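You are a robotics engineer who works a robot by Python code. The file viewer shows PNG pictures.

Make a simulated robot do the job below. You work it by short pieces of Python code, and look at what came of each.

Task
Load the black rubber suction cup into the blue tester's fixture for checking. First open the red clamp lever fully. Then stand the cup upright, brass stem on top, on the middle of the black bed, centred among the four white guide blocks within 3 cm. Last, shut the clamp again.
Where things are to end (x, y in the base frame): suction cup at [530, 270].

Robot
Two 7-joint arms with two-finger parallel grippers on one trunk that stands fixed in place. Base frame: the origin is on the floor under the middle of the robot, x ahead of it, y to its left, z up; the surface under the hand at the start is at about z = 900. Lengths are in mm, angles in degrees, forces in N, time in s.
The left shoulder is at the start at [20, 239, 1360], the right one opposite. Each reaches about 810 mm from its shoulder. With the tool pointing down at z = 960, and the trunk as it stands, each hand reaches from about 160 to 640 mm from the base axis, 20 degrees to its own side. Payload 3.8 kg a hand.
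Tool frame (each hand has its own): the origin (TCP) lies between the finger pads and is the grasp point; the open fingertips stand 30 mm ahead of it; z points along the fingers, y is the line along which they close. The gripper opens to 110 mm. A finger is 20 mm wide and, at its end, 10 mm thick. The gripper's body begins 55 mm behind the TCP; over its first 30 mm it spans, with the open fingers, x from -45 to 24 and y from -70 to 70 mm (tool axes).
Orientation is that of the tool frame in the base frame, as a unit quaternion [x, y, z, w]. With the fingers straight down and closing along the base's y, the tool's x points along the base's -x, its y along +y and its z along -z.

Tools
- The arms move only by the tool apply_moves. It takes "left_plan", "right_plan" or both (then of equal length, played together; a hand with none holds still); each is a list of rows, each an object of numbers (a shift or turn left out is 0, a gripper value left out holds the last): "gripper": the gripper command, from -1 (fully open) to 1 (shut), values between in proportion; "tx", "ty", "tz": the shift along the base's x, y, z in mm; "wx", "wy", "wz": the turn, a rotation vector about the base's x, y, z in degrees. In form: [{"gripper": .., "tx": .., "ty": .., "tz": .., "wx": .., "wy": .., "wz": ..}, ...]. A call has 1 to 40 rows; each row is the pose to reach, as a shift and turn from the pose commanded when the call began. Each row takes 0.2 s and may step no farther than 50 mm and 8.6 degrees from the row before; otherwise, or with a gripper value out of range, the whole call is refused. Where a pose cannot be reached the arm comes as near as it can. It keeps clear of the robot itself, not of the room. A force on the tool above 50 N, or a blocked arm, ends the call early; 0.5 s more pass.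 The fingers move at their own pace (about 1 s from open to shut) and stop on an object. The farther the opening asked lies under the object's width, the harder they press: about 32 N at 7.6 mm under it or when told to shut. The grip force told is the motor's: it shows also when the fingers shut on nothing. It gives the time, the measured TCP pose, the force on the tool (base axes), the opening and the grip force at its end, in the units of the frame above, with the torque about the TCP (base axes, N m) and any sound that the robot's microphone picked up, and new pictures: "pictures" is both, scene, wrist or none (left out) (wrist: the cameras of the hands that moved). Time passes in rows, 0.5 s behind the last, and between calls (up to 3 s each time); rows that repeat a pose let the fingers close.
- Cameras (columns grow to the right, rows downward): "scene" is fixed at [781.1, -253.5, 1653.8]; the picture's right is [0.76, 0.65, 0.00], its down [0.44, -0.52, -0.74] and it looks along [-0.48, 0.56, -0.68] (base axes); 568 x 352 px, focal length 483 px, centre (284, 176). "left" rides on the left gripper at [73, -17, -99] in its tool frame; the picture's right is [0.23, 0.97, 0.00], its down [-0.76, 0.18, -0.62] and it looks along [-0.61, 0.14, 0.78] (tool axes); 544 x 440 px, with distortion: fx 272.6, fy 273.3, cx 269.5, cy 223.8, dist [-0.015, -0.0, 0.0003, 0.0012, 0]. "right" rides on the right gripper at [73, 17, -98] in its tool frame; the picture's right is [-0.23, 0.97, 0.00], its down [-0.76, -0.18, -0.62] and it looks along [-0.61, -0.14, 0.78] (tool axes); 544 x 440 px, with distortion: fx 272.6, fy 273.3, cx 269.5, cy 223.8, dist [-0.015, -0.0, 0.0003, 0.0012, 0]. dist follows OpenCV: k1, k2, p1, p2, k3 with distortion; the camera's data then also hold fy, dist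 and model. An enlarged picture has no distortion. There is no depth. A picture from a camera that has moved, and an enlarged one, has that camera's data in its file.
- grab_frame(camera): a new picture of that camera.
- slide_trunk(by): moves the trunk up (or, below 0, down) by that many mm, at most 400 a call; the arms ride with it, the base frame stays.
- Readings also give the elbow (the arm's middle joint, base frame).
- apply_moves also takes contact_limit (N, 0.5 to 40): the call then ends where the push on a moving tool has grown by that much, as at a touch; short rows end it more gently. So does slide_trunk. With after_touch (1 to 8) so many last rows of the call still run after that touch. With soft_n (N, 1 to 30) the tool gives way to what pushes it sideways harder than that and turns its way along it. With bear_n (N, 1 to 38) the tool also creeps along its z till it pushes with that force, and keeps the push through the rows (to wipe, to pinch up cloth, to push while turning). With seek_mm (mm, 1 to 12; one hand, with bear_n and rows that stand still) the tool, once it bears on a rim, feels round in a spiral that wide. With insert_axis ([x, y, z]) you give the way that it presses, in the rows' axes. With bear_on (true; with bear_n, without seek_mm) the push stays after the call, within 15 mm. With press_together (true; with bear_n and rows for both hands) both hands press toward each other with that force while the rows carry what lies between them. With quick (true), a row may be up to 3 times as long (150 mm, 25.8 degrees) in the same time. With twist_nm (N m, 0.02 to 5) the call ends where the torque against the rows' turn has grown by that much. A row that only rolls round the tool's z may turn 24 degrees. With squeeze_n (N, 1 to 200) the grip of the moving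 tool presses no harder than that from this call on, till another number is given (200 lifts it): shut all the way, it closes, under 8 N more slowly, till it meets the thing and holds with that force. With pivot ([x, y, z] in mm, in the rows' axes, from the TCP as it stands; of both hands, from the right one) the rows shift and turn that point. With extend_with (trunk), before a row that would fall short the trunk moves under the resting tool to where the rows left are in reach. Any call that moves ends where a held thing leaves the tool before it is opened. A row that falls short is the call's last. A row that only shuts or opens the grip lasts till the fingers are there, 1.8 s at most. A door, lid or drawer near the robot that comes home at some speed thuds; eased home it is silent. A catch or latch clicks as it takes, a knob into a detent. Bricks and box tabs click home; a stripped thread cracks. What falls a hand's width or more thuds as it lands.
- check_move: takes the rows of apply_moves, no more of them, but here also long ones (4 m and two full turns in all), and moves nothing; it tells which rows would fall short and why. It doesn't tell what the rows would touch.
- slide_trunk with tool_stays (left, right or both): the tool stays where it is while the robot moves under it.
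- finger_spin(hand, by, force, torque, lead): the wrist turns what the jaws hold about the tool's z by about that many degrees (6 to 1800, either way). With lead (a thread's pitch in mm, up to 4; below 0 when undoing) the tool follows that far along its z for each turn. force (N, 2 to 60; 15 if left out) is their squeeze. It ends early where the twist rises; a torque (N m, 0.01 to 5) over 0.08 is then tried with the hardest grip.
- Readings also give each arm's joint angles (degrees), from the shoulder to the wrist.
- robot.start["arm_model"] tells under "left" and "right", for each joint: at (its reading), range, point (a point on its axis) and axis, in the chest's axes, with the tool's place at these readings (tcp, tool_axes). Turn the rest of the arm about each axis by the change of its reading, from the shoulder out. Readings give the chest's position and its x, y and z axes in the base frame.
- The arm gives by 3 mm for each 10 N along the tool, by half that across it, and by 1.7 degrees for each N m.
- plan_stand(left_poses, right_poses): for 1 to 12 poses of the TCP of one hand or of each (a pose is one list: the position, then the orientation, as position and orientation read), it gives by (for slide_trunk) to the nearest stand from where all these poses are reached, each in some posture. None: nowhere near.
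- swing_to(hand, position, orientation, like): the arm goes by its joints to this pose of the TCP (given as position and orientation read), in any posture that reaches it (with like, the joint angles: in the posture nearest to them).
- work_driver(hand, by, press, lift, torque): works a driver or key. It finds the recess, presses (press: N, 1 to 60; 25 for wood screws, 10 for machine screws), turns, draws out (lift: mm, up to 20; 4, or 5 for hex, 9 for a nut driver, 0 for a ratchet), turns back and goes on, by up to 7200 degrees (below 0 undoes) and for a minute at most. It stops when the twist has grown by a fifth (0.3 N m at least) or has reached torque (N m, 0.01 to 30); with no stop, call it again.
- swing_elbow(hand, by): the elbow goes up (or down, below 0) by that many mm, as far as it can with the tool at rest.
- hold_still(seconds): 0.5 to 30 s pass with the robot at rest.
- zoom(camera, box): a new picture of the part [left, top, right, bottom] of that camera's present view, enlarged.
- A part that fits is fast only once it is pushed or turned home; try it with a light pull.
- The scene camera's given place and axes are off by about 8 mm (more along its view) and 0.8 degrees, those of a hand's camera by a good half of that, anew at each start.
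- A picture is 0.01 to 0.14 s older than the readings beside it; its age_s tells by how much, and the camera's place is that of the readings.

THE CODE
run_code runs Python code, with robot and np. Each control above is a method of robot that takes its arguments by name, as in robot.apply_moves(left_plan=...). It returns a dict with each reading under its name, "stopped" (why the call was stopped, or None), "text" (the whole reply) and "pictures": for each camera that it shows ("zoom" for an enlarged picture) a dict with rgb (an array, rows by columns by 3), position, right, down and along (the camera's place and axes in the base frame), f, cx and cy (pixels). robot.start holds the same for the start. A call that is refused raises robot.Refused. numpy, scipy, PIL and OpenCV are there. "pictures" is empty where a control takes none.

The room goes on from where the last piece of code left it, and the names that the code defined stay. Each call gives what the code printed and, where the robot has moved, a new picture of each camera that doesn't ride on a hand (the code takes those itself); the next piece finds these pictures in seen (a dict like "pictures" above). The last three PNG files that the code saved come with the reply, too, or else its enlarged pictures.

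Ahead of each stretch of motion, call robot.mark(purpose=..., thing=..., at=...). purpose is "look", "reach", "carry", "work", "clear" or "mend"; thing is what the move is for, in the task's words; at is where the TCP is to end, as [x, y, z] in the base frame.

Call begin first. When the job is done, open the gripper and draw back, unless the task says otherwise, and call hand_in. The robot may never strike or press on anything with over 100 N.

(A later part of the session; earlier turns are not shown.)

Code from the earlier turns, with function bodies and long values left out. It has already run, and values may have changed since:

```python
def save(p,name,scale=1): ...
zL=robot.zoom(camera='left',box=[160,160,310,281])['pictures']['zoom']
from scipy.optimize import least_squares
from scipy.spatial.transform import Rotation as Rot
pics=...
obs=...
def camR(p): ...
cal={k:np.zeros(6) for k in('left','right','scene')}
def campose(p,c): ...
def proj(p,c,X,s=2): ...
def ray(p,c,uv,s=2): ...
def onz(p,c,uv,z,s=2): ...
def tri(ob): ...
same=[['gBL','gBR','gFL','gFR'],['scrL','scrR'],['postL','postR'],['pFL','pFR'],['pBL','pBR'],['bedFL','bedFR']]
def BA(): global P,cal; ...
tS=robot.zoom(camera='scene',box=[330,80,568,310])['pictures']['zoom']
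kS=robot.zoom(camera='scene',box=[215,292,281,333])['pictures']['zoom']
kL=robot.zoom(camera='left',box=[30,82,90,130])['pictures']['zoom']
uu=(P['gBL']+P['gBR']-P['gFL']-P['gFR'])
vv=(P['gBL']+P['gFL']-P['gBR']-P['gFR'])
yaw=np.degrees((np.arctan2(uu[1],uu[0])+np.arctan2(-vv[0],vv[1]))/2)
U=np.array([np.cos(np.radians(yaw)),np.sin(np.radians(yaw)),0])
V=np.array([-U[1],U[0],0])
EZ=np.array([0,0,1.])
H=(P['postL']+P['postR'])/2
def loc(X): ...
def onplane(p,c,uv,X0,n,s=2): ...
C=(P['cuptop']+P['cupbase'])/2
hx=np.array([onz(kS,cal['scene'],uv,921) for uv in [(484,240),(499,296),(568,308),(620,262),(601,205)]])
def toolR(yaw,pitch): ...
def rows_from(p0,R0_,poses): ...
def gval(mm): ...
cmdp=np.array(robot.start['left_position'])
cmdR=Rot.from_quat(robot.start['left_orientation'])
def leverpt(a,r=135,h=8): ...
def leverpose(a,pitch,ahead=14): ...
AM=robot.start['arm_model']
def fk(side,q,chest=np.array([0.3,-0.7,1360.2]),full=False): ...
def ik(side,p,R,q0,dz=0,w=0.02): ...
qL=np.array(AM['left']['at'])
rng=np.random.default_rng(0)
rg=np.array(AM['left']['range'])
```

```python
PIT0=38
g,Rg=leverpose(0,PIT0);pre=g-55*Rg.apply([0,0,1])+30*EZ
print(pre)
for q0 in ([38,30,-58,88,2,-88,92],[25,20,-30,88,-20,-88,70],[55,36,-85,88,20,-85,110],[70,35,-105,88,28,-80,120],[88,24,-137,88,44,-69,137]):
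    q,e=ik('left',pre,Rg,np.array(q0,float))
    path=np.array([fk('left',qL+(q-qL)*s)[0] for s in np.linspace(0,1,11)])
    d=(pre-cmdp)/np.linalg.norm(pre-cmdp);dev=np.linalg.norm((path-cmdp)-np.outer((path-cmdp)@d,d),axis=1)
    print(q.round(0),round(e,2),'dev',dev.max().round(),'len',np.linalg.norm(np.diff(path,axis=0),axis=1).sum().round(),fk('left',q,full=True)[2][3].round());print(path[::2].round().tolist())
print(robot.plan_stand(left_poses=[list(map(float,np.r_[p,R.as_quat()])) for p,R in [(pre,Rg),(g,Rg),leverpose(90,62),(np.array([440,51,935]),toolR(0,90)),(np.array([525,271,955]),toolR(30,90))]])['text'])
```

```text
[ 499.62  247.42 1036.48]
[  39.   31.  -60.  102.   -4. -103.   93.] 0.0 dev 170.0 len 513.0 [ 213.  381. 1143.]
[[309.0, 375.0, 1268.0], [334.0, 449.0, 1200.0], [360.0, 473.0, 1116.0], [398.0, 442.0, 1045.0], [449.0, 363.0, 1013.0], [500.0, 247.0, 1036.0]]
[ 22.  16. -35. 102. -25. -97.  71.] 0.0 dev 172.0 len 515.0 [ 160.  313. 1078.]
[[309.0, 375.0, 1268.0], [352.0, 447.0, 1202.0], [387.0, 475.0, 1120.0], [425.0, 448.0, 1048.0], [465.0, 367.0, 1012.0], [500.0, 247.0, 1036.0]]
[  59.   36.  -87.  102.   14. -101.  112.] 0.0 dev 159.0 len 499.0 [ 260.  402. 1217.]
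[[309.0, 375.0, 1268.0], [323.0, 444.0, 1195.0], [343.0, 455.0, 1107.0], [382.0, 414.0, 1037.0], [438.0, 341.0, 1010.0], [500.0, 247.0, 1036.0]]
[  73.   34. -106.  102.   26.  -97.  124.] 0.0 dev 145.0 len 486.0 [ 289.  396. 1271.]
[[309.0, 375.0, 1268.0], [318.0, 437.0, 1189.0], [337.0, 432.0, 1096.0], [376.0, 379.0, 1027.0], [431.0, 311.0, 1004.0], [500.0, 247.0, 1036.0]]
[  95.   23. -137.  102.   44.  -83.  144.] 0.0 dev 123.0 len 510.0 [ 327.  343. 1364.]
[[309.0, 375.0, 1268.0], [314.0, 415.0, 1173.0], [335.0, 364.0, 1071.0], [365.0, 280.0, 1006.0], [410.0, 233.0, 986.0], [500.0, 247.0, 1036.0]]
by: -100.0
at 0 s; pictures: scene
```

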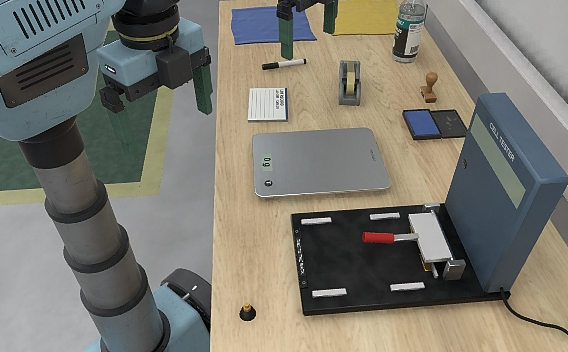

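```python
for nm,(p,R) in dict(pre=(pre,Rg),g=(g,Rg),l45=leverpose(45,50),l90=leverpose(90,62),cup=(np.array([440,51,935]),toolR(0,90)),pl=(np.array([525,271,955]),toolR(30,90))).items():
    print(nm,robot.plan_stand(left_poses=[list(map(float,np.r_[p,R.as_quat()]))])['text'])
from scipy.spatial.transform import Slerp
def sl(Ra,Rb,s): return Rot.from_rotvec((Rb*Ra.inv()).as_rotvec()*s)*Ra
for nm,fr,bow in [('lin',lambda s:s,[0,0,0]),('late',lambda s:s**2.5,[0,0,0]),('early',lambda s:s**.5,[0,0,0]),('fwd',lambda s:s,[80,0,0]),('fwdlate',lambda s:s**2,[80,30,0]),('right',lambda s:s,[0,-70,0]),('down',lambda s:s,[-30,0,-60])]:
    poses=[(cmdp+(pre-cmdp)*s+4*s*(1-s)*np.array(bow),sl(cmdR,Rg,fr(s)),None) for s in np.linspace(0,1,15)[1:]]+[(g,Rg,None)]
    print(nm,robot.check_move(left_plan=rows_from(cmdp,cmdR,poses))['text'])
```

```text
pre by: 0.0
g by: 0.0
l45 by: 0.0
l90 by: -100.0
cup by: -100.0
pl by: -200.0
lin left hand would fall short: row 11, 12, 13, 14, 15 (row 11: joint 1, 2 at its end (1 is at the shoulder); short by 10.0 mm and 2.0 degrees; another posture of the arm reaches the last pose; with extend_with the robot looks for a place from which the rows are in reach)
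late left hand would fall short: row 12, 13, 14, 15 (row 12: joint 1, 2 at its end (1 is at the shoulder); short by 13.0 mm and 5.0 degrees; another posture of the arm reaches the last pose; with extend_with the robot looks for a place from which the rows are in reach)
early left hand would fall short: row 11, 12, 13, 14, 15 (row 11: joint 1, 2 at its end (1 is at the shoulder); short by 24.0 mm and 3.0 degrees; another posture of the arm reaches the last pose; with extend_with the robot looks for a place from which the rows are in reach)
fwd left hand would fall short: row 10, 11, 12, 13, 14, 15 (row 10: joint 1, 2 at its end (1 is at the shoulder); short by 3.0 mm and 1.0 degrees; another posture of the arm reaches the last pose; with extend_with the robot looks for a place from which the rows are in reach)
fwdlate left hand would fall short: row 12, 13, 14, 15 (row 12: joint 1, 2 at its end (1 is at the shoulder); short by 23.0 mm and 8.0 degrees; another posture of the arm reaches the last pose; with extend_with the robot looks for a place from which the rows are in reach)
right left hand would fall short: row 10, 11, 12, 13, 14, 15 (row 10: joint 1, 2 at its end (1 is at the shoulder); short by 20.0 mm and 4.0 degrees; another posture of the arm reaches the last pose; with extend_with the robot looks for a place from which the rows are in reach)
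down left hand would fall short: row 10, 11, 12, 13, 14, 15 (row 10: joint 1, 2 at its end (1 is at the shoulder); short by 11.0 mm and 2.0 degrees; another posture of the arm reaches the last pose; with extend_with the robot looks for a place from which the rows are in reach)
at 0 s; pictures: scene
```

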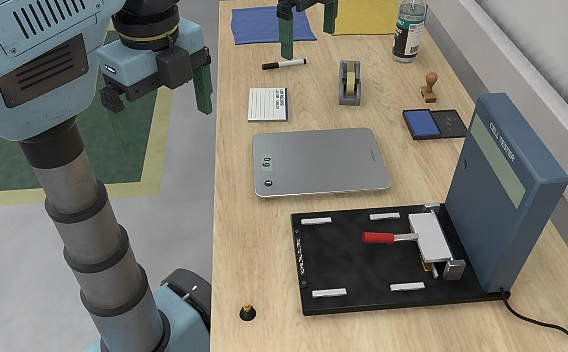

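```python
q,e=ik('left',pre,Rg,np.array([73,34,-106,102,26,-97,124.]))
low=[]
for s in np.linspace(0,1,21):
    t,Rt=fk('left',qL+(q-qL)*s)
    low.append(min((t+Rt@np.array(c))[2] for c in [(0,65,30),(0,-65,30),(100,-17,-99),(24,70,-55),(24,-70,-55),(-45,70,-55),(-45,-70,-55)]))
print(np.round(low))
assert min(low)>945
robot.mark(purpose='reach',thing='red clamp lever',at=[float(x) for x in g])
r=robot.swing_to(hand='left',position=[float(x) for x in pre],orientation=[float(x) for x in Rg.as_quat()],like=[float(x) for x in q])
print(r['text'])
L1=robot.grab_frame(camera='left')['pictures']['left'];save(L1,'l1.png',2)
```

```text
[1237. 1221. 1202. 1181. 1159. 1135. 1111. 1086. 1063. 1041. 1021. 1004.  989.  978.  971.  968.  969.  975.  984.  999. 1018.]
time_s: 3.8
left_position: [500.2, 248.2, 1037.2]
left_orientation: [-0.342, 0.83, 0.169, 0.407]
left_contact_force: [-0.6, -0.7, 0.1]
left_torque: [-0.04, -0.02, -0.02]
left_finger_gap: 110.1
left_finger_force: 0.1
left_joint angles: [69.7, 34.8, -101.6, 101.7, 22.5, -98.4, 121.2]
left_elbow: [281.7, 399.6, 1257.8]
right_position: [356.2, 26.5, 1305.0]
right_orientation: [0.0, 1.0, 0.0, 0.001]
right_contact_force: [-0.5, -0.1, -0.3]
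right_torque: [-0.02, -0.02, 0.01]
right_finger_gap: 110.1
right_finger_force: 0.0
right_joint angles: [106.3, 10.6, -84.1, 99.1, -72.7, 96.0, -89.8]
right_elbow: [327.7, -269.8, 1454.8]
trunk travel left (down, up): [-457.0, 113.0]
chest position: [-0.3, -0.5, 1359.9]
chest axes: [[1.0, 0.0, 0.0], [0.0, 1.0, -0.0001], [0.0, 0.0001, 1.0]]
at 4 s; pictures: scene, l1.png
```

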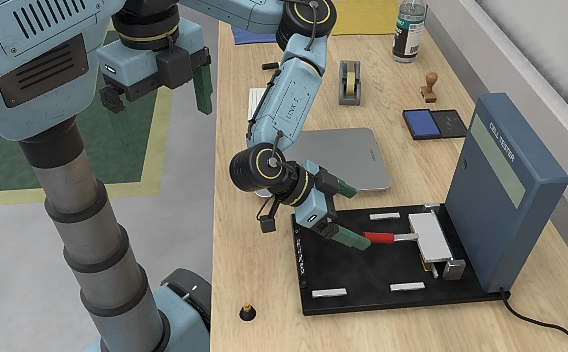

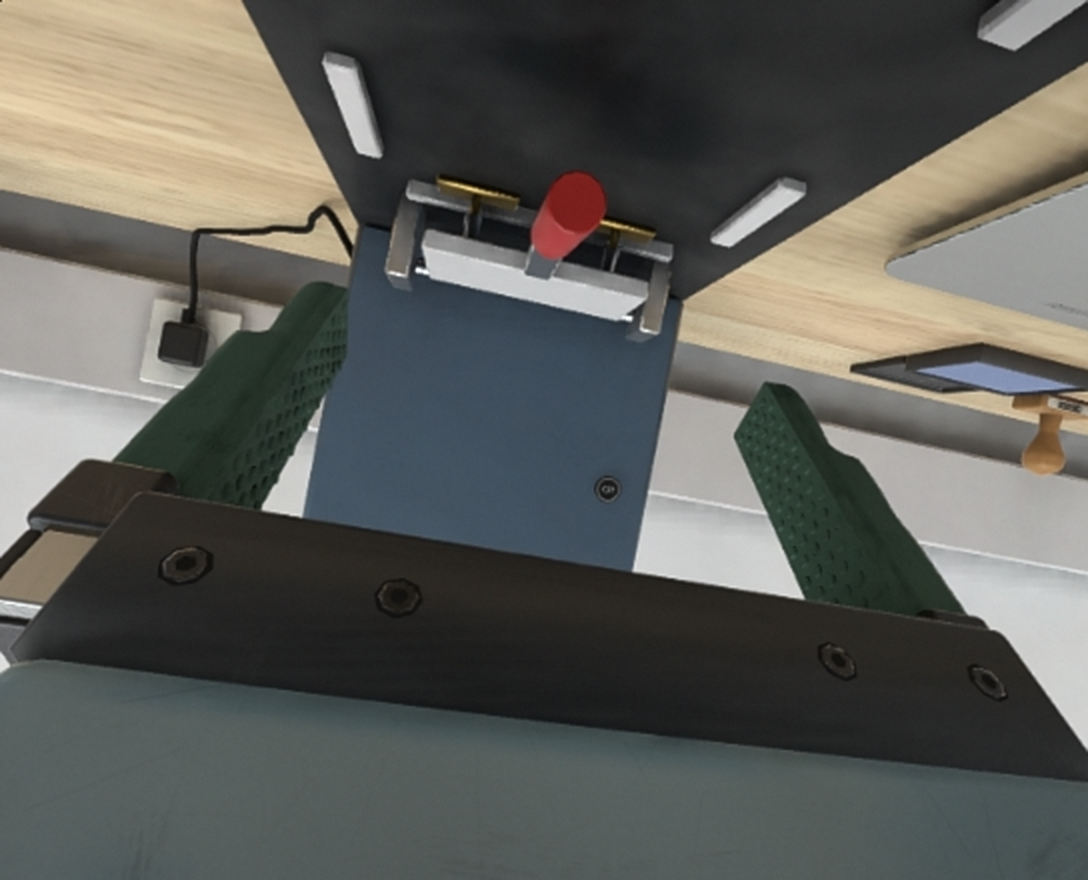

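```python
nL=robot.zoom(camera='left',box=[150,15,415,230])['pictures']['zoom'];save(nL,'nl.png',2)
for n in P: print(n,proj(nL,cal['left'],P[n]))
hS=robot.zoom(camera='scene',box=[220,135,420,265])['pictures']['zoom'];save(hS,'hs.png',2)
```

```text
tip [557.66 336.9 ]
redbase [514.15 413.13]
pFL [701.03 541.06]
pFR [250.31 435.51]
pBL [645.23 587.9 ]
pBR [264.5  501.01]
rootL [501.68 505.28]
rootR [456.73 493.76]
gBL [918.87 380.21]
gBR [106.98 163.5 ]
gFL [1759.86 -267.5 ]
gFR [ -346.62 -1109.23]
postL [694.17 621.48]
postR [199.73 510.36]
scrL [ 2460.25 -1323.71]
scrR [ -313.86 -3080.06]
cuptop [1212.31 2755.34]
cupbase [1129.94 3192.88]
bedFL [ 3416.72 -1125.61]
bedFR [-3180.91 -5999.2 ]
towerBL [772.84 553.13]
axL [667.65 588.78]
at 4 s; pictures: nl.png, hs.png
```

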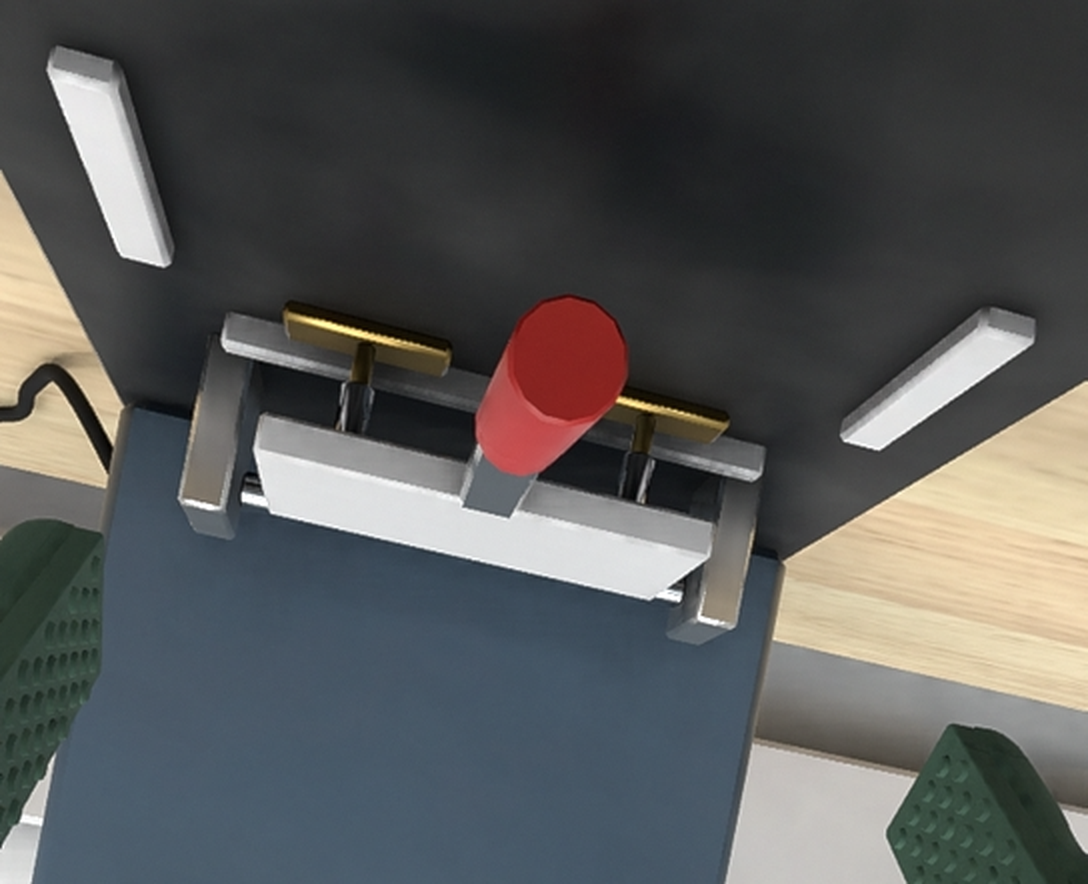

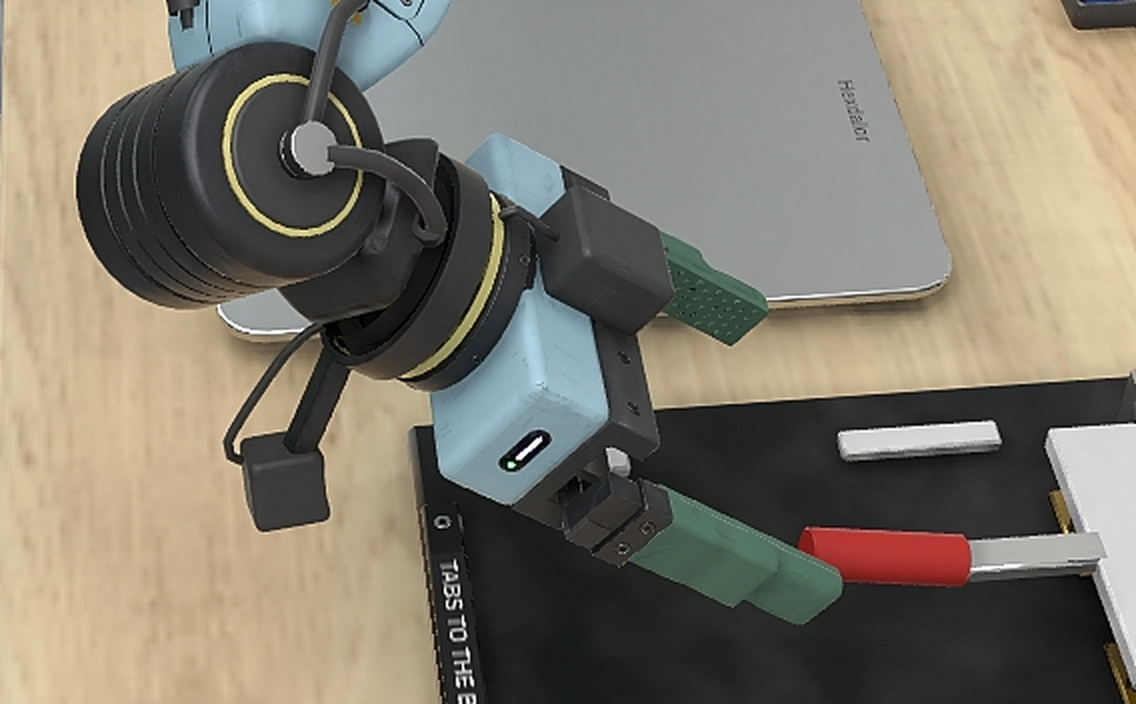

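```python
pics['nL']=(nL,'left');pics['hS']=(hS,'scene')
for n,uv in dict(tip=(569,359),redbase=(520,428),pFL=(710,556),pFR=(255,449),pBL=(651,599),pBR=(271,513),rootL=(509,517),rootR=(463,507),gBL=(931,393),gBR=(116,180),postL=(700,632),postR=(207,521),axL=(673,592)).items(): obs[n]['nL']=uv
obs['axL']['zS']=(672,114)
obs['fingL']=dict(nL=(921,779),hS=(749,329))
BA()
pm=np.array(r['left_position']);Rm=Rot.from_quat(r['left_orientation'])
print('finger in tool',Rm.inv().apply(P['fingL']-pm))
for c in [(10,55,30),(-10,55,30),(10,-55,30),(-10,-55,30),(10,-65,30),(-10,-65,30)]: print(c,proj(nL,cal['left'],pm+Rm.apply(c)),proj(hS,cal['scene'],pm+Rm.apply(c)))
```

```text
{'left': array([-2.99,  0.92,  1.32, -0.08, -0.22, -0.41]), 'right': array([  0.89,  -4.3 , -13.61,   0.1 ,   0.28,   0.05]), 'scene': array([ 1.05,  0.38, -2.07, -0.41, -0.06,  0.47])} 33.072796636489564
tip [526.18 274.15 969.49] [1.9, 0.4, 3.7, 0.4]
redbase [564.9  312.94 959.8 ] [1.2, 4.0, 0.6, 1.5]
pFL [558.46 382.7  961.47] [1.9, 2.3, 5.4, 1.4]
pFR [634.9  306.17 961.46] [2.0, 2.6, 1.6, 1.0]
pBL [592.95 416.65 962.29] [2.0, 0.5, 0.2, 0.6]
pBR [668.34 339.98 962.4 ] [3.0, 1.2, 1.5, 0.7]
rootL [595.09 350.59 962.63] [0.8, 0.7, 0.7, 0.5]
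rootR [602.91 342.88 962.56] [0.3, 0.7, 0.3, 0.5]
gBL [511.83 378.74 929.02] [1.4, 2.4, 3.2, 0.6, 2.2]
gBR [629.97 259.37 929.07] [2.1, 1.9, 0.6]
gFL [412.87 280.17 929.05] [0.5, 0.1, 0.7]
gFR [531.46 160.77 929.  ] [2.1, 1.7]
postL [582.12 428.51 968.23] [1.0, 1.7, 1.3, 0.6]
postR [680.59 329.29 968.21] [1.2, 0.6, 0.8]
scrL [400.93 234.19 927.87] [1.3, 0.3, 1.7]
scrR [485.4  149.02 927.9 ] [0.5, 0.8, 1.4]
cuptop [438.09  50.52 930.47] [2.1, 1.9, 1.0]
cupbase [438.15  50.47 901.18] [0.6, 1.0, 0.4]
bedFL [360.95 268.6  921.5 ] [1.3, 1.9, 0.2]
bedFR [519.05 108.21 921.4 ] [0.8, 1.2, 0.3]
towerBL [589.7  485.5  929.24] [0.2, 0.7, 0.9]
axL [589.6  422.1  958.82] [5.2, 9.7, 4.8, 0.7]
fingL [ 475.81  304.99 1020.13] [0.3, 0.7]
finger in tool [-0.32 57.43 28.52]
(10, 55, 30) [937.32 707.24] [733.31 354.35]
(-10, 55, 30) [871.31 823.92] [773.2  319.41]
(10, -55, 30) [ 93.31 519.06] [798.79 608.05]
(-10, -55, 30) [ 91.6  663.76] [843.47 572.83]
(10, -65, 30) [  6.97 499.81] [805.38 633.61]
(-10, -65, 30) [ 12.59 647.53] [850.56 598.39]
at 4 s; pictures: none, as the robot has not moved
```

```python
fix=[('nL',pm+Rm.apply(c),uv) for c,uv in [((10,55,30),(952,726)),((-10,55,30),(888,836)),((10,-55,30),(102,533)),((-10,-55,30),(101,678))]]+[('hS',pm+Rm.apply(c),uv) for c,uv in [((0,55,30),(749,329)),((0,-65,30),(824,609))]]
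def BA(verbose=True):
    global cal,P
    names=list(obs);X0=np.array([tri(obs[n]) for n in names])
    def res(x):
        c={'left':x[:6],'right':x[6:12],'scene':x[12:18]};X=dict(zip(names,x[18:].reshape(-1,3)));r=[]
        for n in names:
            for k,uv in obs[n].items(): r+=list((proj(pics[k][0],c[pics[k][1]],X[n])-uv)/2.5)
        for k,Xf,uv in fix: r+=list((proj(pics[k][0],c[pics[k][1]],Xf)-uv)/3.0)
        for k in('left','right'): r+=list(c[k]/np.array([2.7,2.7,4,.28,.28,.28]))
        r+=list(c['scene']/np.array([5,5,8,.5,.5,.5]))
        for g in same:
            zz=np.array([X[n][2] for n in g]);r+=list((zz-zz.mean())/0.3)
        return np.array(r)
    s=least_squares(res,np.r_[cal['left'],cal['right'],cal['scene'],X0.ravel()],loss='soft_l1')
    cal={'left':s.x[:6],'right':s.x[6:12],'scene':s.x[12:18]};P=dict(zip(names,s.x[18:].reshape(-1,3)))
    print(cal,s.cost)
BA()
H=(P['postL']+P['postR'])/2;H[2]=P['pBL'][2]-4
for n in P: print(n,P[n],loc(P[n]))
print('handle dia',2*np.linalg.norm(onplane(nL,cal['left'],(628,365),P['tip'],U)-P['tip']))
print('plate bottom',loc(onplane(nL,cal['left'],(712,522),P['pFL'],U)),'axle',loc(onplane(nL,cal['left'],(254,490),H,U)),loc(onplane(nL,cal['left'],(673,592),H,U)))
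def pitch_of(a): return PIT0+(62-PIT0)*min(a,80)/80
g,Rg=leverpose(0,PIT0)
cmdp=pre.copy();cmdR=Rg
poses=[(g,Rg,None)]+[(*leverpose(a,pitch_of(a)),None) for a in range(10,101,10)]
print(robot.check_move(left_plan=rows_from(cmdp,cmdR,poses))['text'])
```

```text
{'left': array([-4.98, -2.15,  2.31, -0.48, -0.07, -0.51]), 'right': array([ -0.4 ,  -3.5 , -11.44,   0.04,   0.42,   0.01]), 'scene': array([ 1.25,  2.67, -2.92, -0.43, -0.03,  0.2 ])} 29.33162944255441
tip [528.23 273.67 968.17] [-148.53   -0.69   10.48]
redbase [566.88 312.65 958.77] [-93.65  -0.26   1.08]
pFL [560.3  382.42 960.62] [-49.16  53.9    2.93]
pFR [636.91 306.12 960.66] [-48.54 -54.23   2.97]
pBL [594.63 416.42 961.69] [-0.85 53.83  4.  ]
pBR [670.26 339.99 961.8 ] [ -1.01 -53.69   4.11]
rootL [596.96 350.37 961.83] [-45.72   5.32   4.13]
rootR [604.8  342.68 961.77] [-45.58  -5.66   4.08]
gBL [513.73 378.4  927.94] [-85.05  83.85 -29.75]
gBR [632.35 259.61 928.02] [-84.55 -84.02 -29.67]
gFL [414.75 279.48 927.91] [-224.98   83.38  -29.78]
gFR [533.94 160.2  927.91] [-224.43  -85.25  -29.78]
postL [583.74 428.24 967.64] [-0.24 69.9   9.95]
postR [682.57 329.37 967.67] [  0.24 -69.9    9.98]
scrL [402.99 233.55 926.15] [-265.68   59.08  -31.54]
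scrR [487.81 148.49 926.17] [-265.41  -61.06  -31.52]
cuptop [440.72  49.81 928.28] [-368.35  -97.91  -29.41]
cupbase [440.91  49.83 898.97] [-368.21  -98.02  -58.72]
bedFL [362.88 267.89 919.76] [-269.95  111.7   -37.93]
bedFR [521.66 107.74 919.7 ] [-270.1  -113.82  -37.99]
towerBL [591.33 485.44 928.61] [ 45.44 105.14 -29.08]
axL [591.3  422.01 958.26] [ 0.73 60.15  0.57]
fingL [ 477.79  304.29 1018.42] [-162.76   56.57   60.73]
handle dia 17.27420085614113
plate bottom [-49.16  52.99  -4.87] axle [  0.   -58.95  -0.86] [ 0.   59.78  0.57]
every row is in reach
at 4 s; pictures: scene
```

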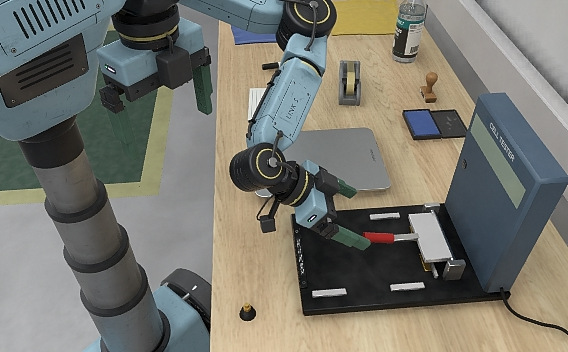

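```python
def leverpt(a,r=132,h=7.7):
    a=np.radians(a);return H-0.5*V+r*(-np.cos(a)*U+np.sin(a)*EZ)+h*(np.sin(a)*U+np.cos(a)*EZ)
def short(r):
    print({k:r[k] for k in r if k.startswith('left_') or k in('stopped','time_s')})
    for l in r['text'].split('\n'):
        if not l.startswith(('left_','right_','chest','trunk','time_s')): print(l)
def go(poses,**kw):
    global cmdp,cmdR,r
    r=robot.apply_moves(left_plan=rows_from(cmdp,cmdR,poses),**kw)
    if r['stopped']: cmdp=np.array(r['left_position']);cmdR=Rot.from_quat(r['left_orientation'])
    else: cmdp=np.array(poses[-1][0],float);cmdR=poses[-1][1]
    short(r);print('cmd',cmdp,'err',np.array(r['left_position'])-cmdp,(Rot.from_quat(r['left_orientation'])*cmdR.inv()).as_rotvec(degrees=True));return r
def fl(p): return [float(x) for x in p]
ease=lambda s:s*s*(3-2*s)
g,Rg=leverpose(0,PIT0)
robot.mark(purpose='reach',thing='red clamp lever',at=fl(g))
poses=[(cmdp+(g-cmdp)*ease(s),Rg,gval(40)) for s in np.linspace(0,1,7)[1:]]+[(g,Rg,1)]
go(poses,squeeze_n=15,pictures='wrist')
save(r['pictures']['left'],'l2.png',2)
h2=robot.zoom(camera='scene',box=[280,160,480,290])['pictures']['zoom'];save(h2,'hs.png',2)
```

```text
{'stopped': None, 'time_s': 9.0, 'left_position': [532.4, 278.2, 972.4], 'left_orientation': [-0.344, 0.83, 0.167, 0.405], 'left_contact_force': [0.1, -0.7, -0.4], 'left_torque': [-0.02, 0.03, 0.0], 'left_finger_gap': 17.9, 'left_finger_force': 13.2, 'left_joint angles': [65.4, 32.5, -103.7, 86.4, 19.5, -85.5, 121.2], 'left_elbow': [275.8, 388.4, 1236.0]}
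left joints allow a turn about the tool's z of: [320.0, -120.0]
cmd [532.   277.68 974.01] err [ 0.4   0.52 -1.61] [-0.07 -0.05  0.19]
at 9 s; pictures: scene, l2.png, hs.png
```

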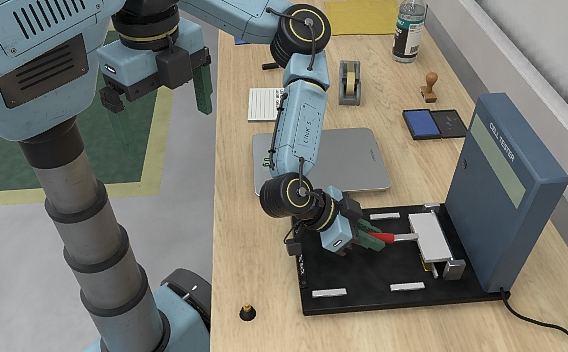

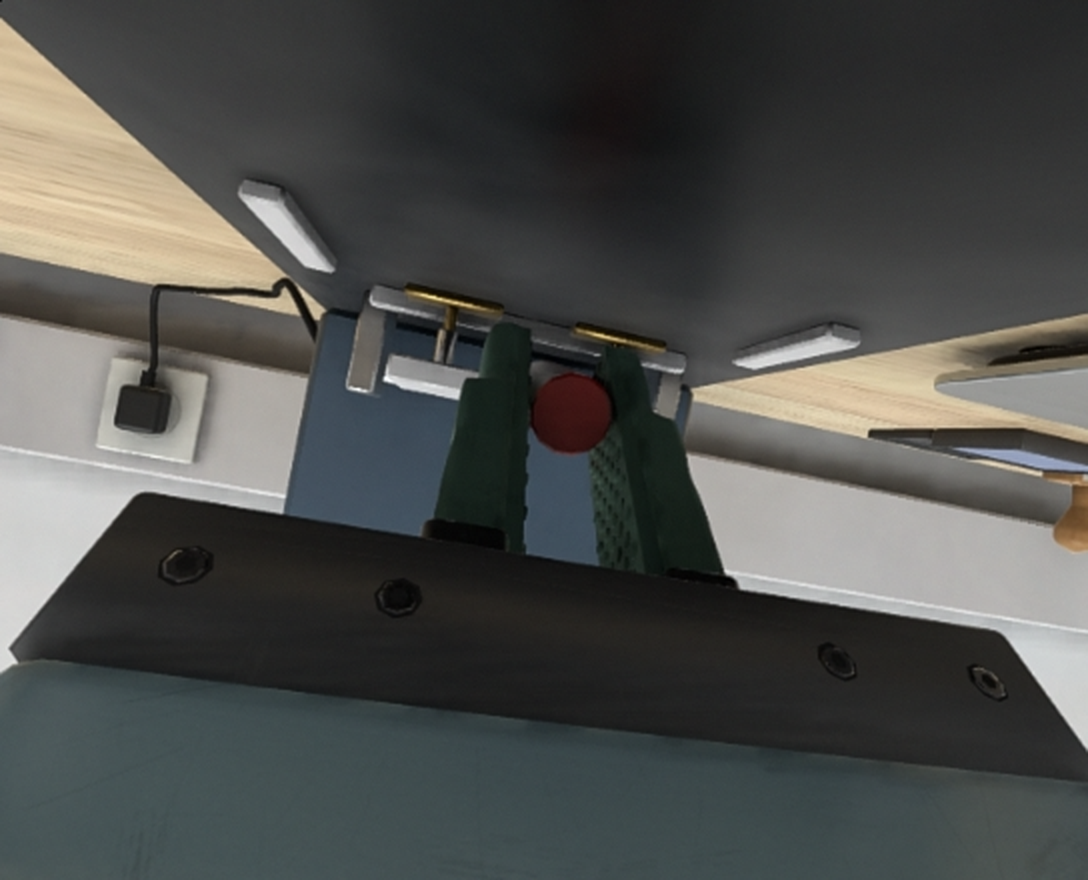

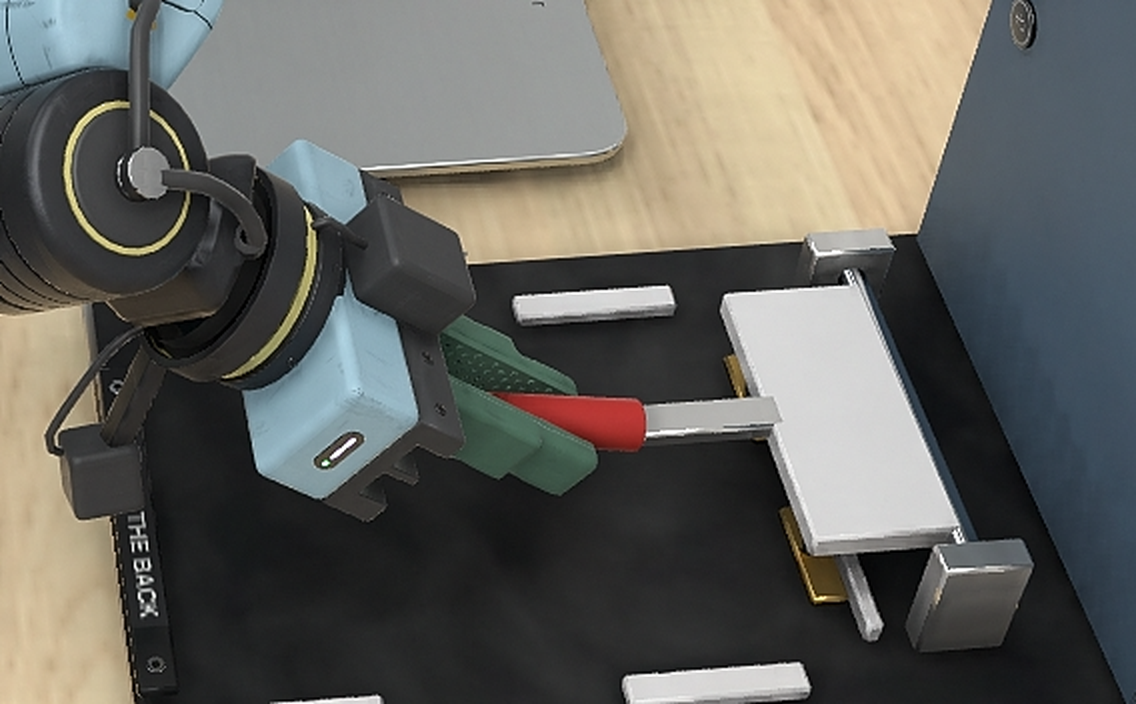

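```python
robot.mark(purpose='work',thing='red clamp lever',at=fl(leverpose(85,pitch_of(85))[0]))
poses=[(*leverpose(a,pitch_of(a)),None) for a in np.arange(4,61,4)]
go(poses,contact_limit=14,pictures='wrist')
def lever_state():
    p=np.array(r['left_position'])+Rot.from_quat(r['left_orientation']).apply([0,0,14]);l=loc(p)
    a=np.degrees(np.arctan2(l[2],-l[0]));F=np.array(r['left_contact_force']);ar=np.radians(a)
    er=-np.cos(ar)*U+np.sin(ar)*EZ;et=np.sin(ar)*U+np.cos(ar)*EZ
    a-=np.degrees(np.arctan2(7.7,132))
    print('angle',a,'radius',np.hypot(l[0],l[2]),'Fr,Ft,Fv',F@er,F@et,F@V,'Tv',np.array(r['left_torque'])@V);return a
lever_state()
L3=r['pictures']['left'];save(L3,'l2.png',2)
h2=robot.zoom(camera='scene',box=[300,130,540,290])['pictures']['zoom'];save(h2,'hs.png',2)
```

```text
{'stopped': None, 'time_s': 15.1, 'left_position': [586.0, 332.5, 1086.5], 'left_orientation': [-0.365, 0.885, 0.111, 0.267], 'left_contact_force': [-0.4, 0.7, -4.2], 'left_torque': [-0.19, 0.25, 0.0], 'left_finger_gap': 17.9, 'left_finger_force': 16.8, 'left_joint angles': [77.7, 41.6, -91.2, 82.7, 47.9, -79.6, 93.2], 'left_elbow': [274.1, 432.5, 1305.8]}
left joints allow a turn about the tool's z of: [280.0, -150.0]
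cmd [ 585.85  331.14 1087.46] err [ 0.15  1.36 -0.96] [-0.21  0.34  0.06]
angle 60.18784753861092 radius 130.87213089970484 Fr,Ft,Fv -3.8528845310538 -1.6849581976737082 0.7785863230615527 Tv 0.31127972086523803
at 15 s; pictures: scene, l2.png, hs.png
```

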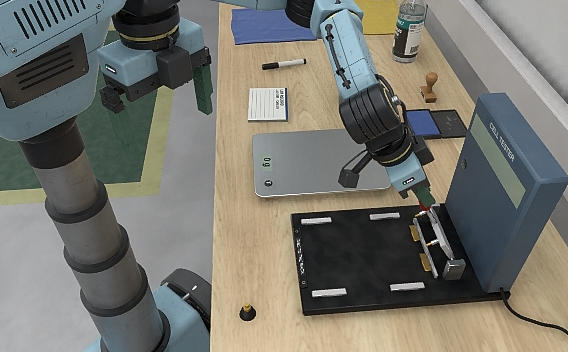

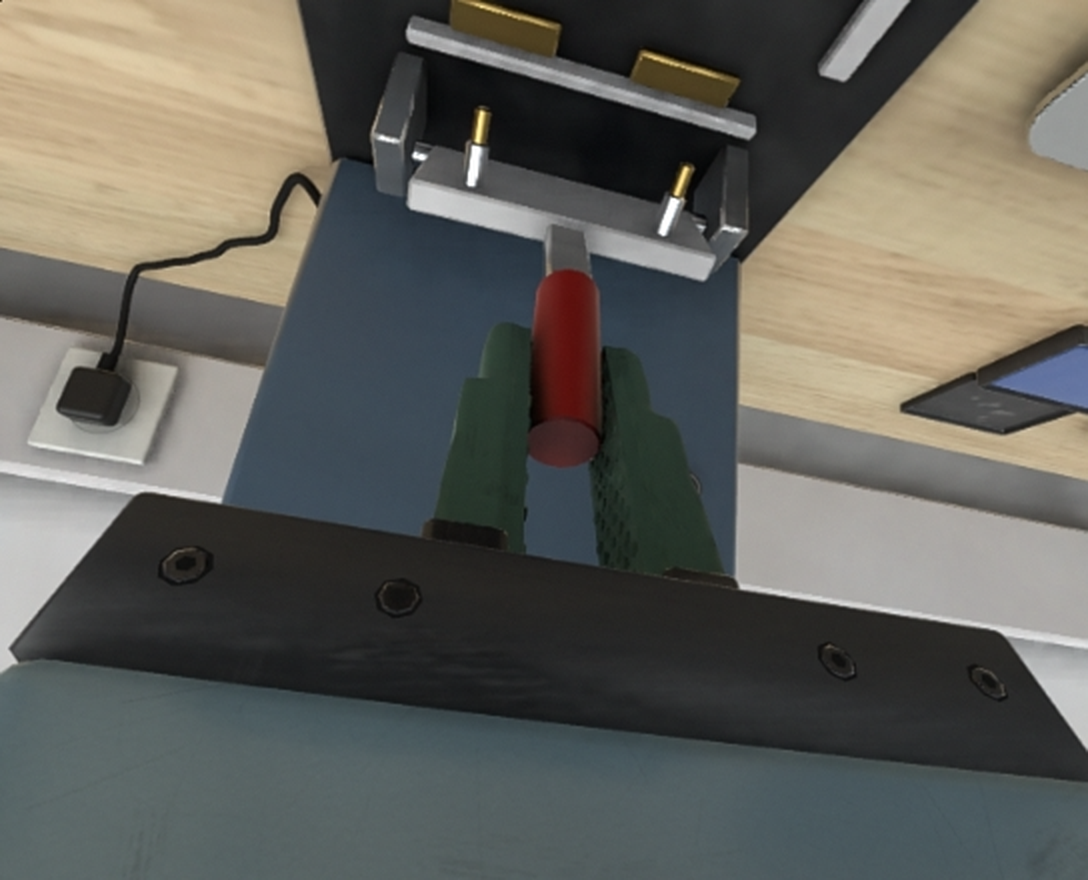

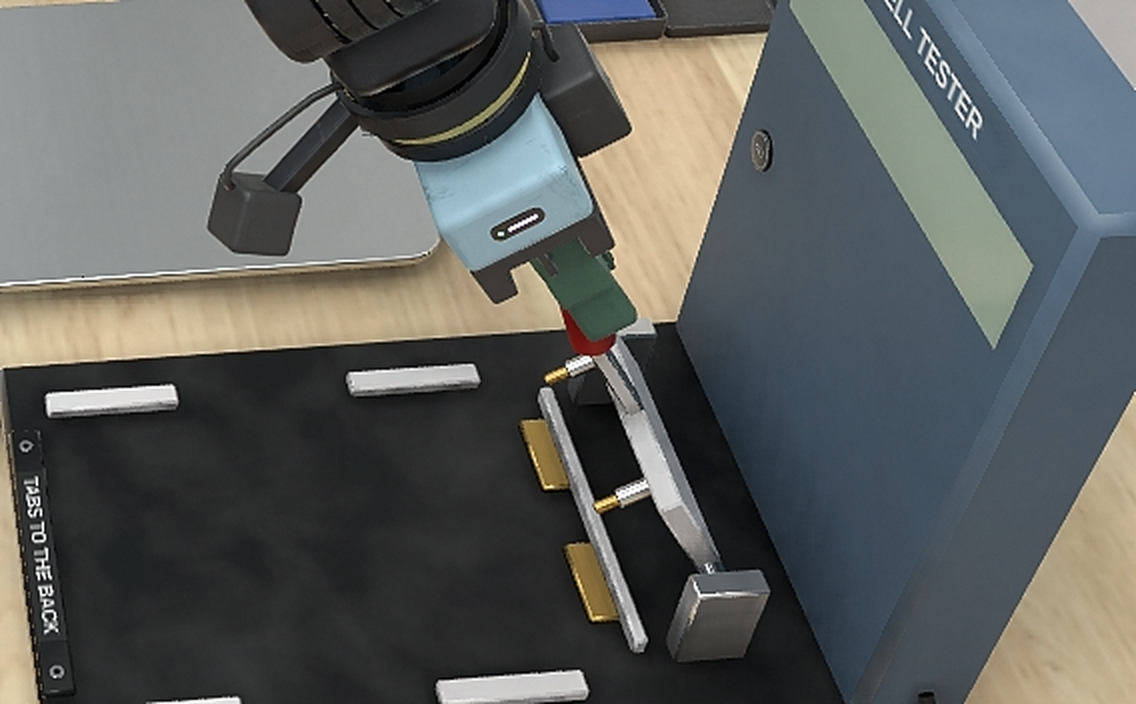

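```python
poses=[(*leverpose(a,pitch_of(a)),None) for a in np.arange(62,97,2)]
go(poses,contact_limit=7,pictures='wrist')
aOpen=lever_state()
L4=r['pictures']['left'];save(L4,'l2.png',2)
h2=robot.zoom(camera='scene',box=[300,130,540,290])['pictures']['zoom'];save(h2,'hs.png',2)
```

```text
{'stopped': "stopped in row 17 (left hand): the force on the tool changed by as much as was asked; the commanded pose now lies on the row's line, as far along as the tool got", 'time_s': 19.1, 'left_position': [636.0, 380.3, 1102.8], 'left_orientation': [-0.37, 0.898, 0.091, 0.221], 'left_contact_force': [-3.5, -1.3, 2.2], 'left_torque': [0.0, 0.06, -0.03], 'left_finger_gap': 17.9, 'left_finger_force': 16.4, 'left_joint angles': [80.0, 37.0, -88.2, 60.3, 58.4, -73.3, 74.0], 'left_elbow': [291.5, 410.9, 1313.9]}
left joints allow a turn about the tool's z of: [250.0, -100.0]
stopped in row 17 (left hand): the force on the tool changed by as much as was asked; the commanded pose now lies on the row's line, as far along as the tool got
cmd [ 636.   380.3 1102.8] err [0. 0. 0.] [0. 0. 0.]
angle 90.784421384653 radius 133.05089032793123 Fr,Ft,Fv 1.9498772577213677 -3.5491392350922406 1.5432398937786265 Tv 0.042580932791999676
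at 19 s; pictures: scene, l2.png, hs.png
```

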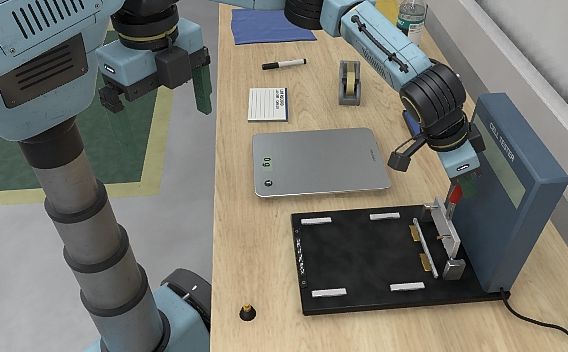

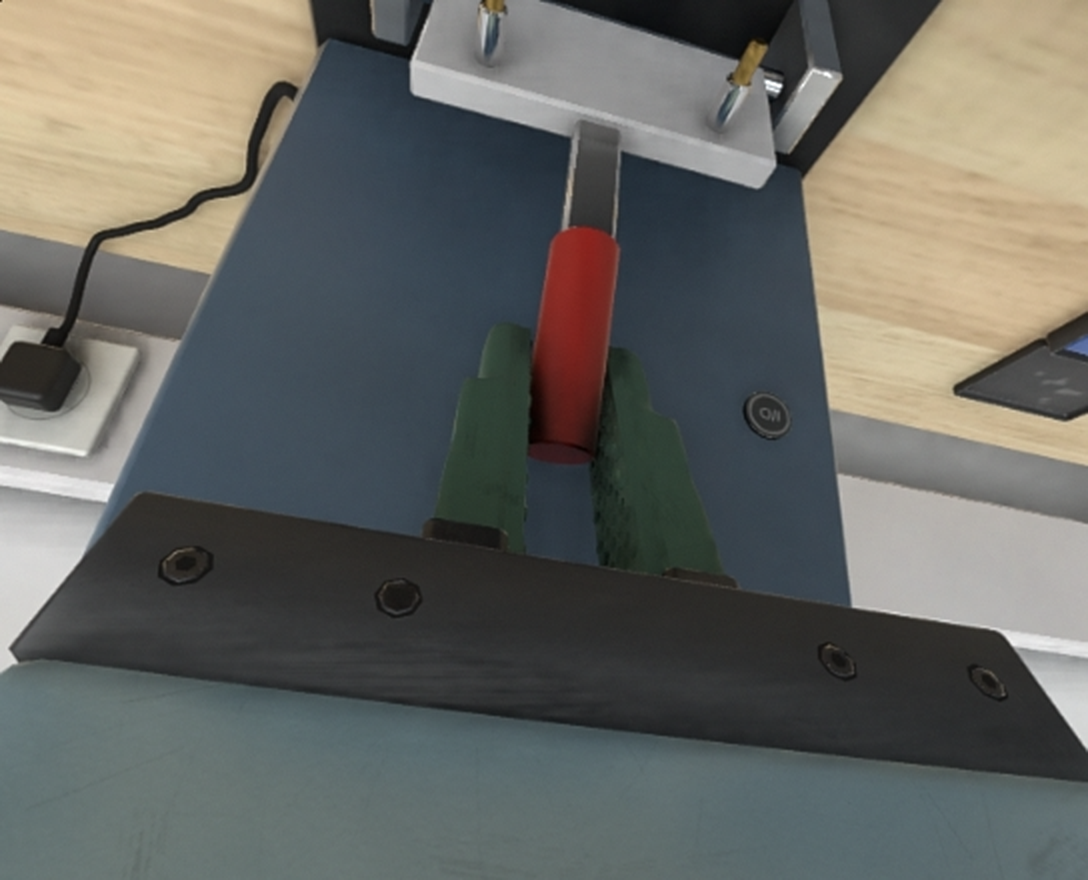

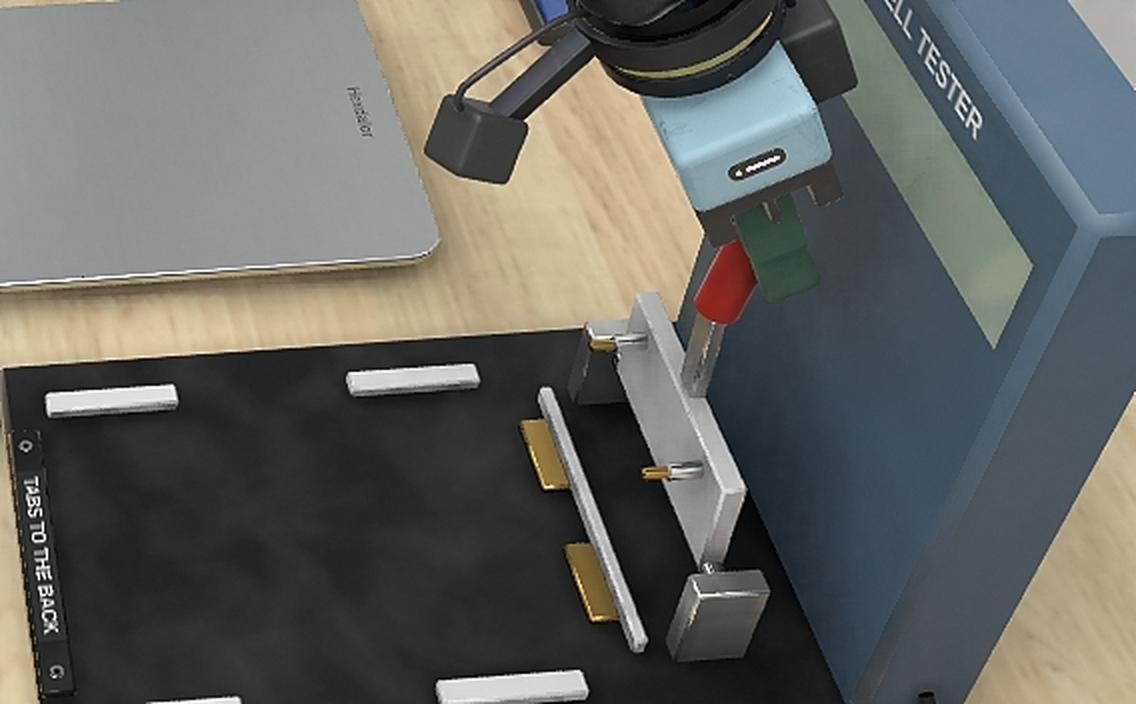

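```python
def ang(p,c,uv,v,off=0,rad=49):
    l=loc(onplane(p,c,uv,H+v*V,V));return np.degrees(np.arctan2(l[2],-l[0]))-np.degrees(np.arctan2(off,rad)),np.hypot(l[0],l[2])
print(ang(h2,cal['scene'],(734,491),-54),ang(h2,cal['scene'],(647,294),54),ang(L4,cal['left'],(413,78),-54),ang(L4,cal['left'],(768,176),54))
print('box corner',loc(onplane(h2,cal['scene'],(857,85),H-20*V,V)))
openp,openR=cmdp.copy(),cmdR
C=(P['cuptop']+P['cupbase'])/2;C[2]=P['cupbase'][2]
G=(P['gBL']+P['gBR']+P['gFL']+P['gFR'])/4;print(C,G)
def bez(pts,n,e=ease):
    pts=np.array(pts,float);k=len(pts)-1
    from math import comb
    t=np.linspace(0,1,400);B=sum(comb(k,i)*((1-t)**(k-i)*t**i)[:,None]*pts[i] for i in range(k+1))
    s=np.r_[0,np.cumsum(np.linalg.norm(np.diff(B,axis=0),axis=1))];s/=s[-1]
    ss=e(np.linspace(0,1,n+1)[1:])
    return np.array([np.interp(ss,s,B[:,i]) for i in range(3)]).T,ss
for cy in (27.6,-32.4):
    Rc=toolR(cy,90);prec=C+[0,0,30+30+40]
    pts,ss=bez([cmdp,cmdp-90*U+25*EZ,prec+[0,0,70],prec],14)
    poses=[(p,sl(cmdR,Rc,s),None) for p,s in zip(pts,ss)]+[(C+[0,0,40],Rc,None),(C+[0,0,110],Rc,None),(np.array([527,270,1000]),Rc,None),(np.array([527,270,960]),Rc,None)]
    print(cy,robot.check_move(left_plan=rows_from(cmdp,cmdR,poses))['text'])
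```

```text
(np.float64(87.970064880511), np.float64(47.88358698407515)) (np.float64(87.9441566339372), np.float64(47.76547228311134)) (np.float64(96.67109120948602), np.float64(40.94468041698703)) (np.float64(88.85234115818824), np.float64(48.14156995572947))
box corner [  9.85 -20.   224.49]
[440.82  49.82 898.97] [523.69 269.42 927.95]
27.6 every row is in reach
-32.4 every row is in reach
at 19 s; pictures: scene
```

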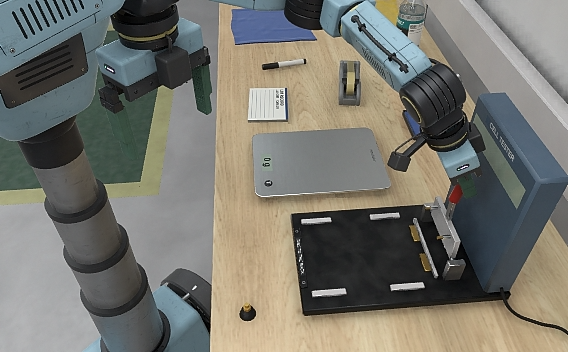

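```python
robot.mark(purpose='work',thing='red clamp lever',at=fl(cmdp+8*U))
poses=[(cmdp+d*U-0.1*d*EZ,cmdR,None) for d in (2,4,6,8,10)]
go(poses,contact_limit=6,pictures='wrist')
lever_state()
L5=r['pictures']['left'];save(L5,'l2.png',2)
h3=robot.zoom(camera='scene',box=[300,130,540,290])['pictures']['zoom'];save(h3,'hs.png',2)
```

```text
{'stopped': "stopped in row 4 (left hand): the force on the tool changed by as much as was asked; the commanded pose now lies on the row's line, as far along as the tool got", 'time_s': 20.3, 'left_position': [635.9, 380.3, 1102.8], 'left_orientation': [-0.37, 0.897, 0.092, 0.222], 'left_contact_force': [-1.5, -1.5, 1.6], 'left_torque': [0.04, -0.01, 0.05], 'left_finger_gap': 17.9, 'left_finger_force': 16.7, 'left_joint angles': [79.9, 37.1, -88.2, 60.4, 58.1, -73.2, 74.2], 'left_elbow': [292.1, 410.2, 1313.4]}
left joints allow a turn about the tool's z of: [250.0, -100.0]
stopped in row 4 (left hand): the force on the tool changed by as much as was asked; the commanded pose now lies on the row's line, as far along as the tool got
cmd [ 635.9  380.3 1102.8] err [0. 0. 0.] [0. 0. 0.]
angle 90.76919002050981 radius 133.06780686236155 Fr,Ft,Fv 1.443939074139787 -2.23046632704957 -0.007740417969154867 Tv -0.0352776995141556
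at 20 s; pictures: scene, l2.png, hs.png
```

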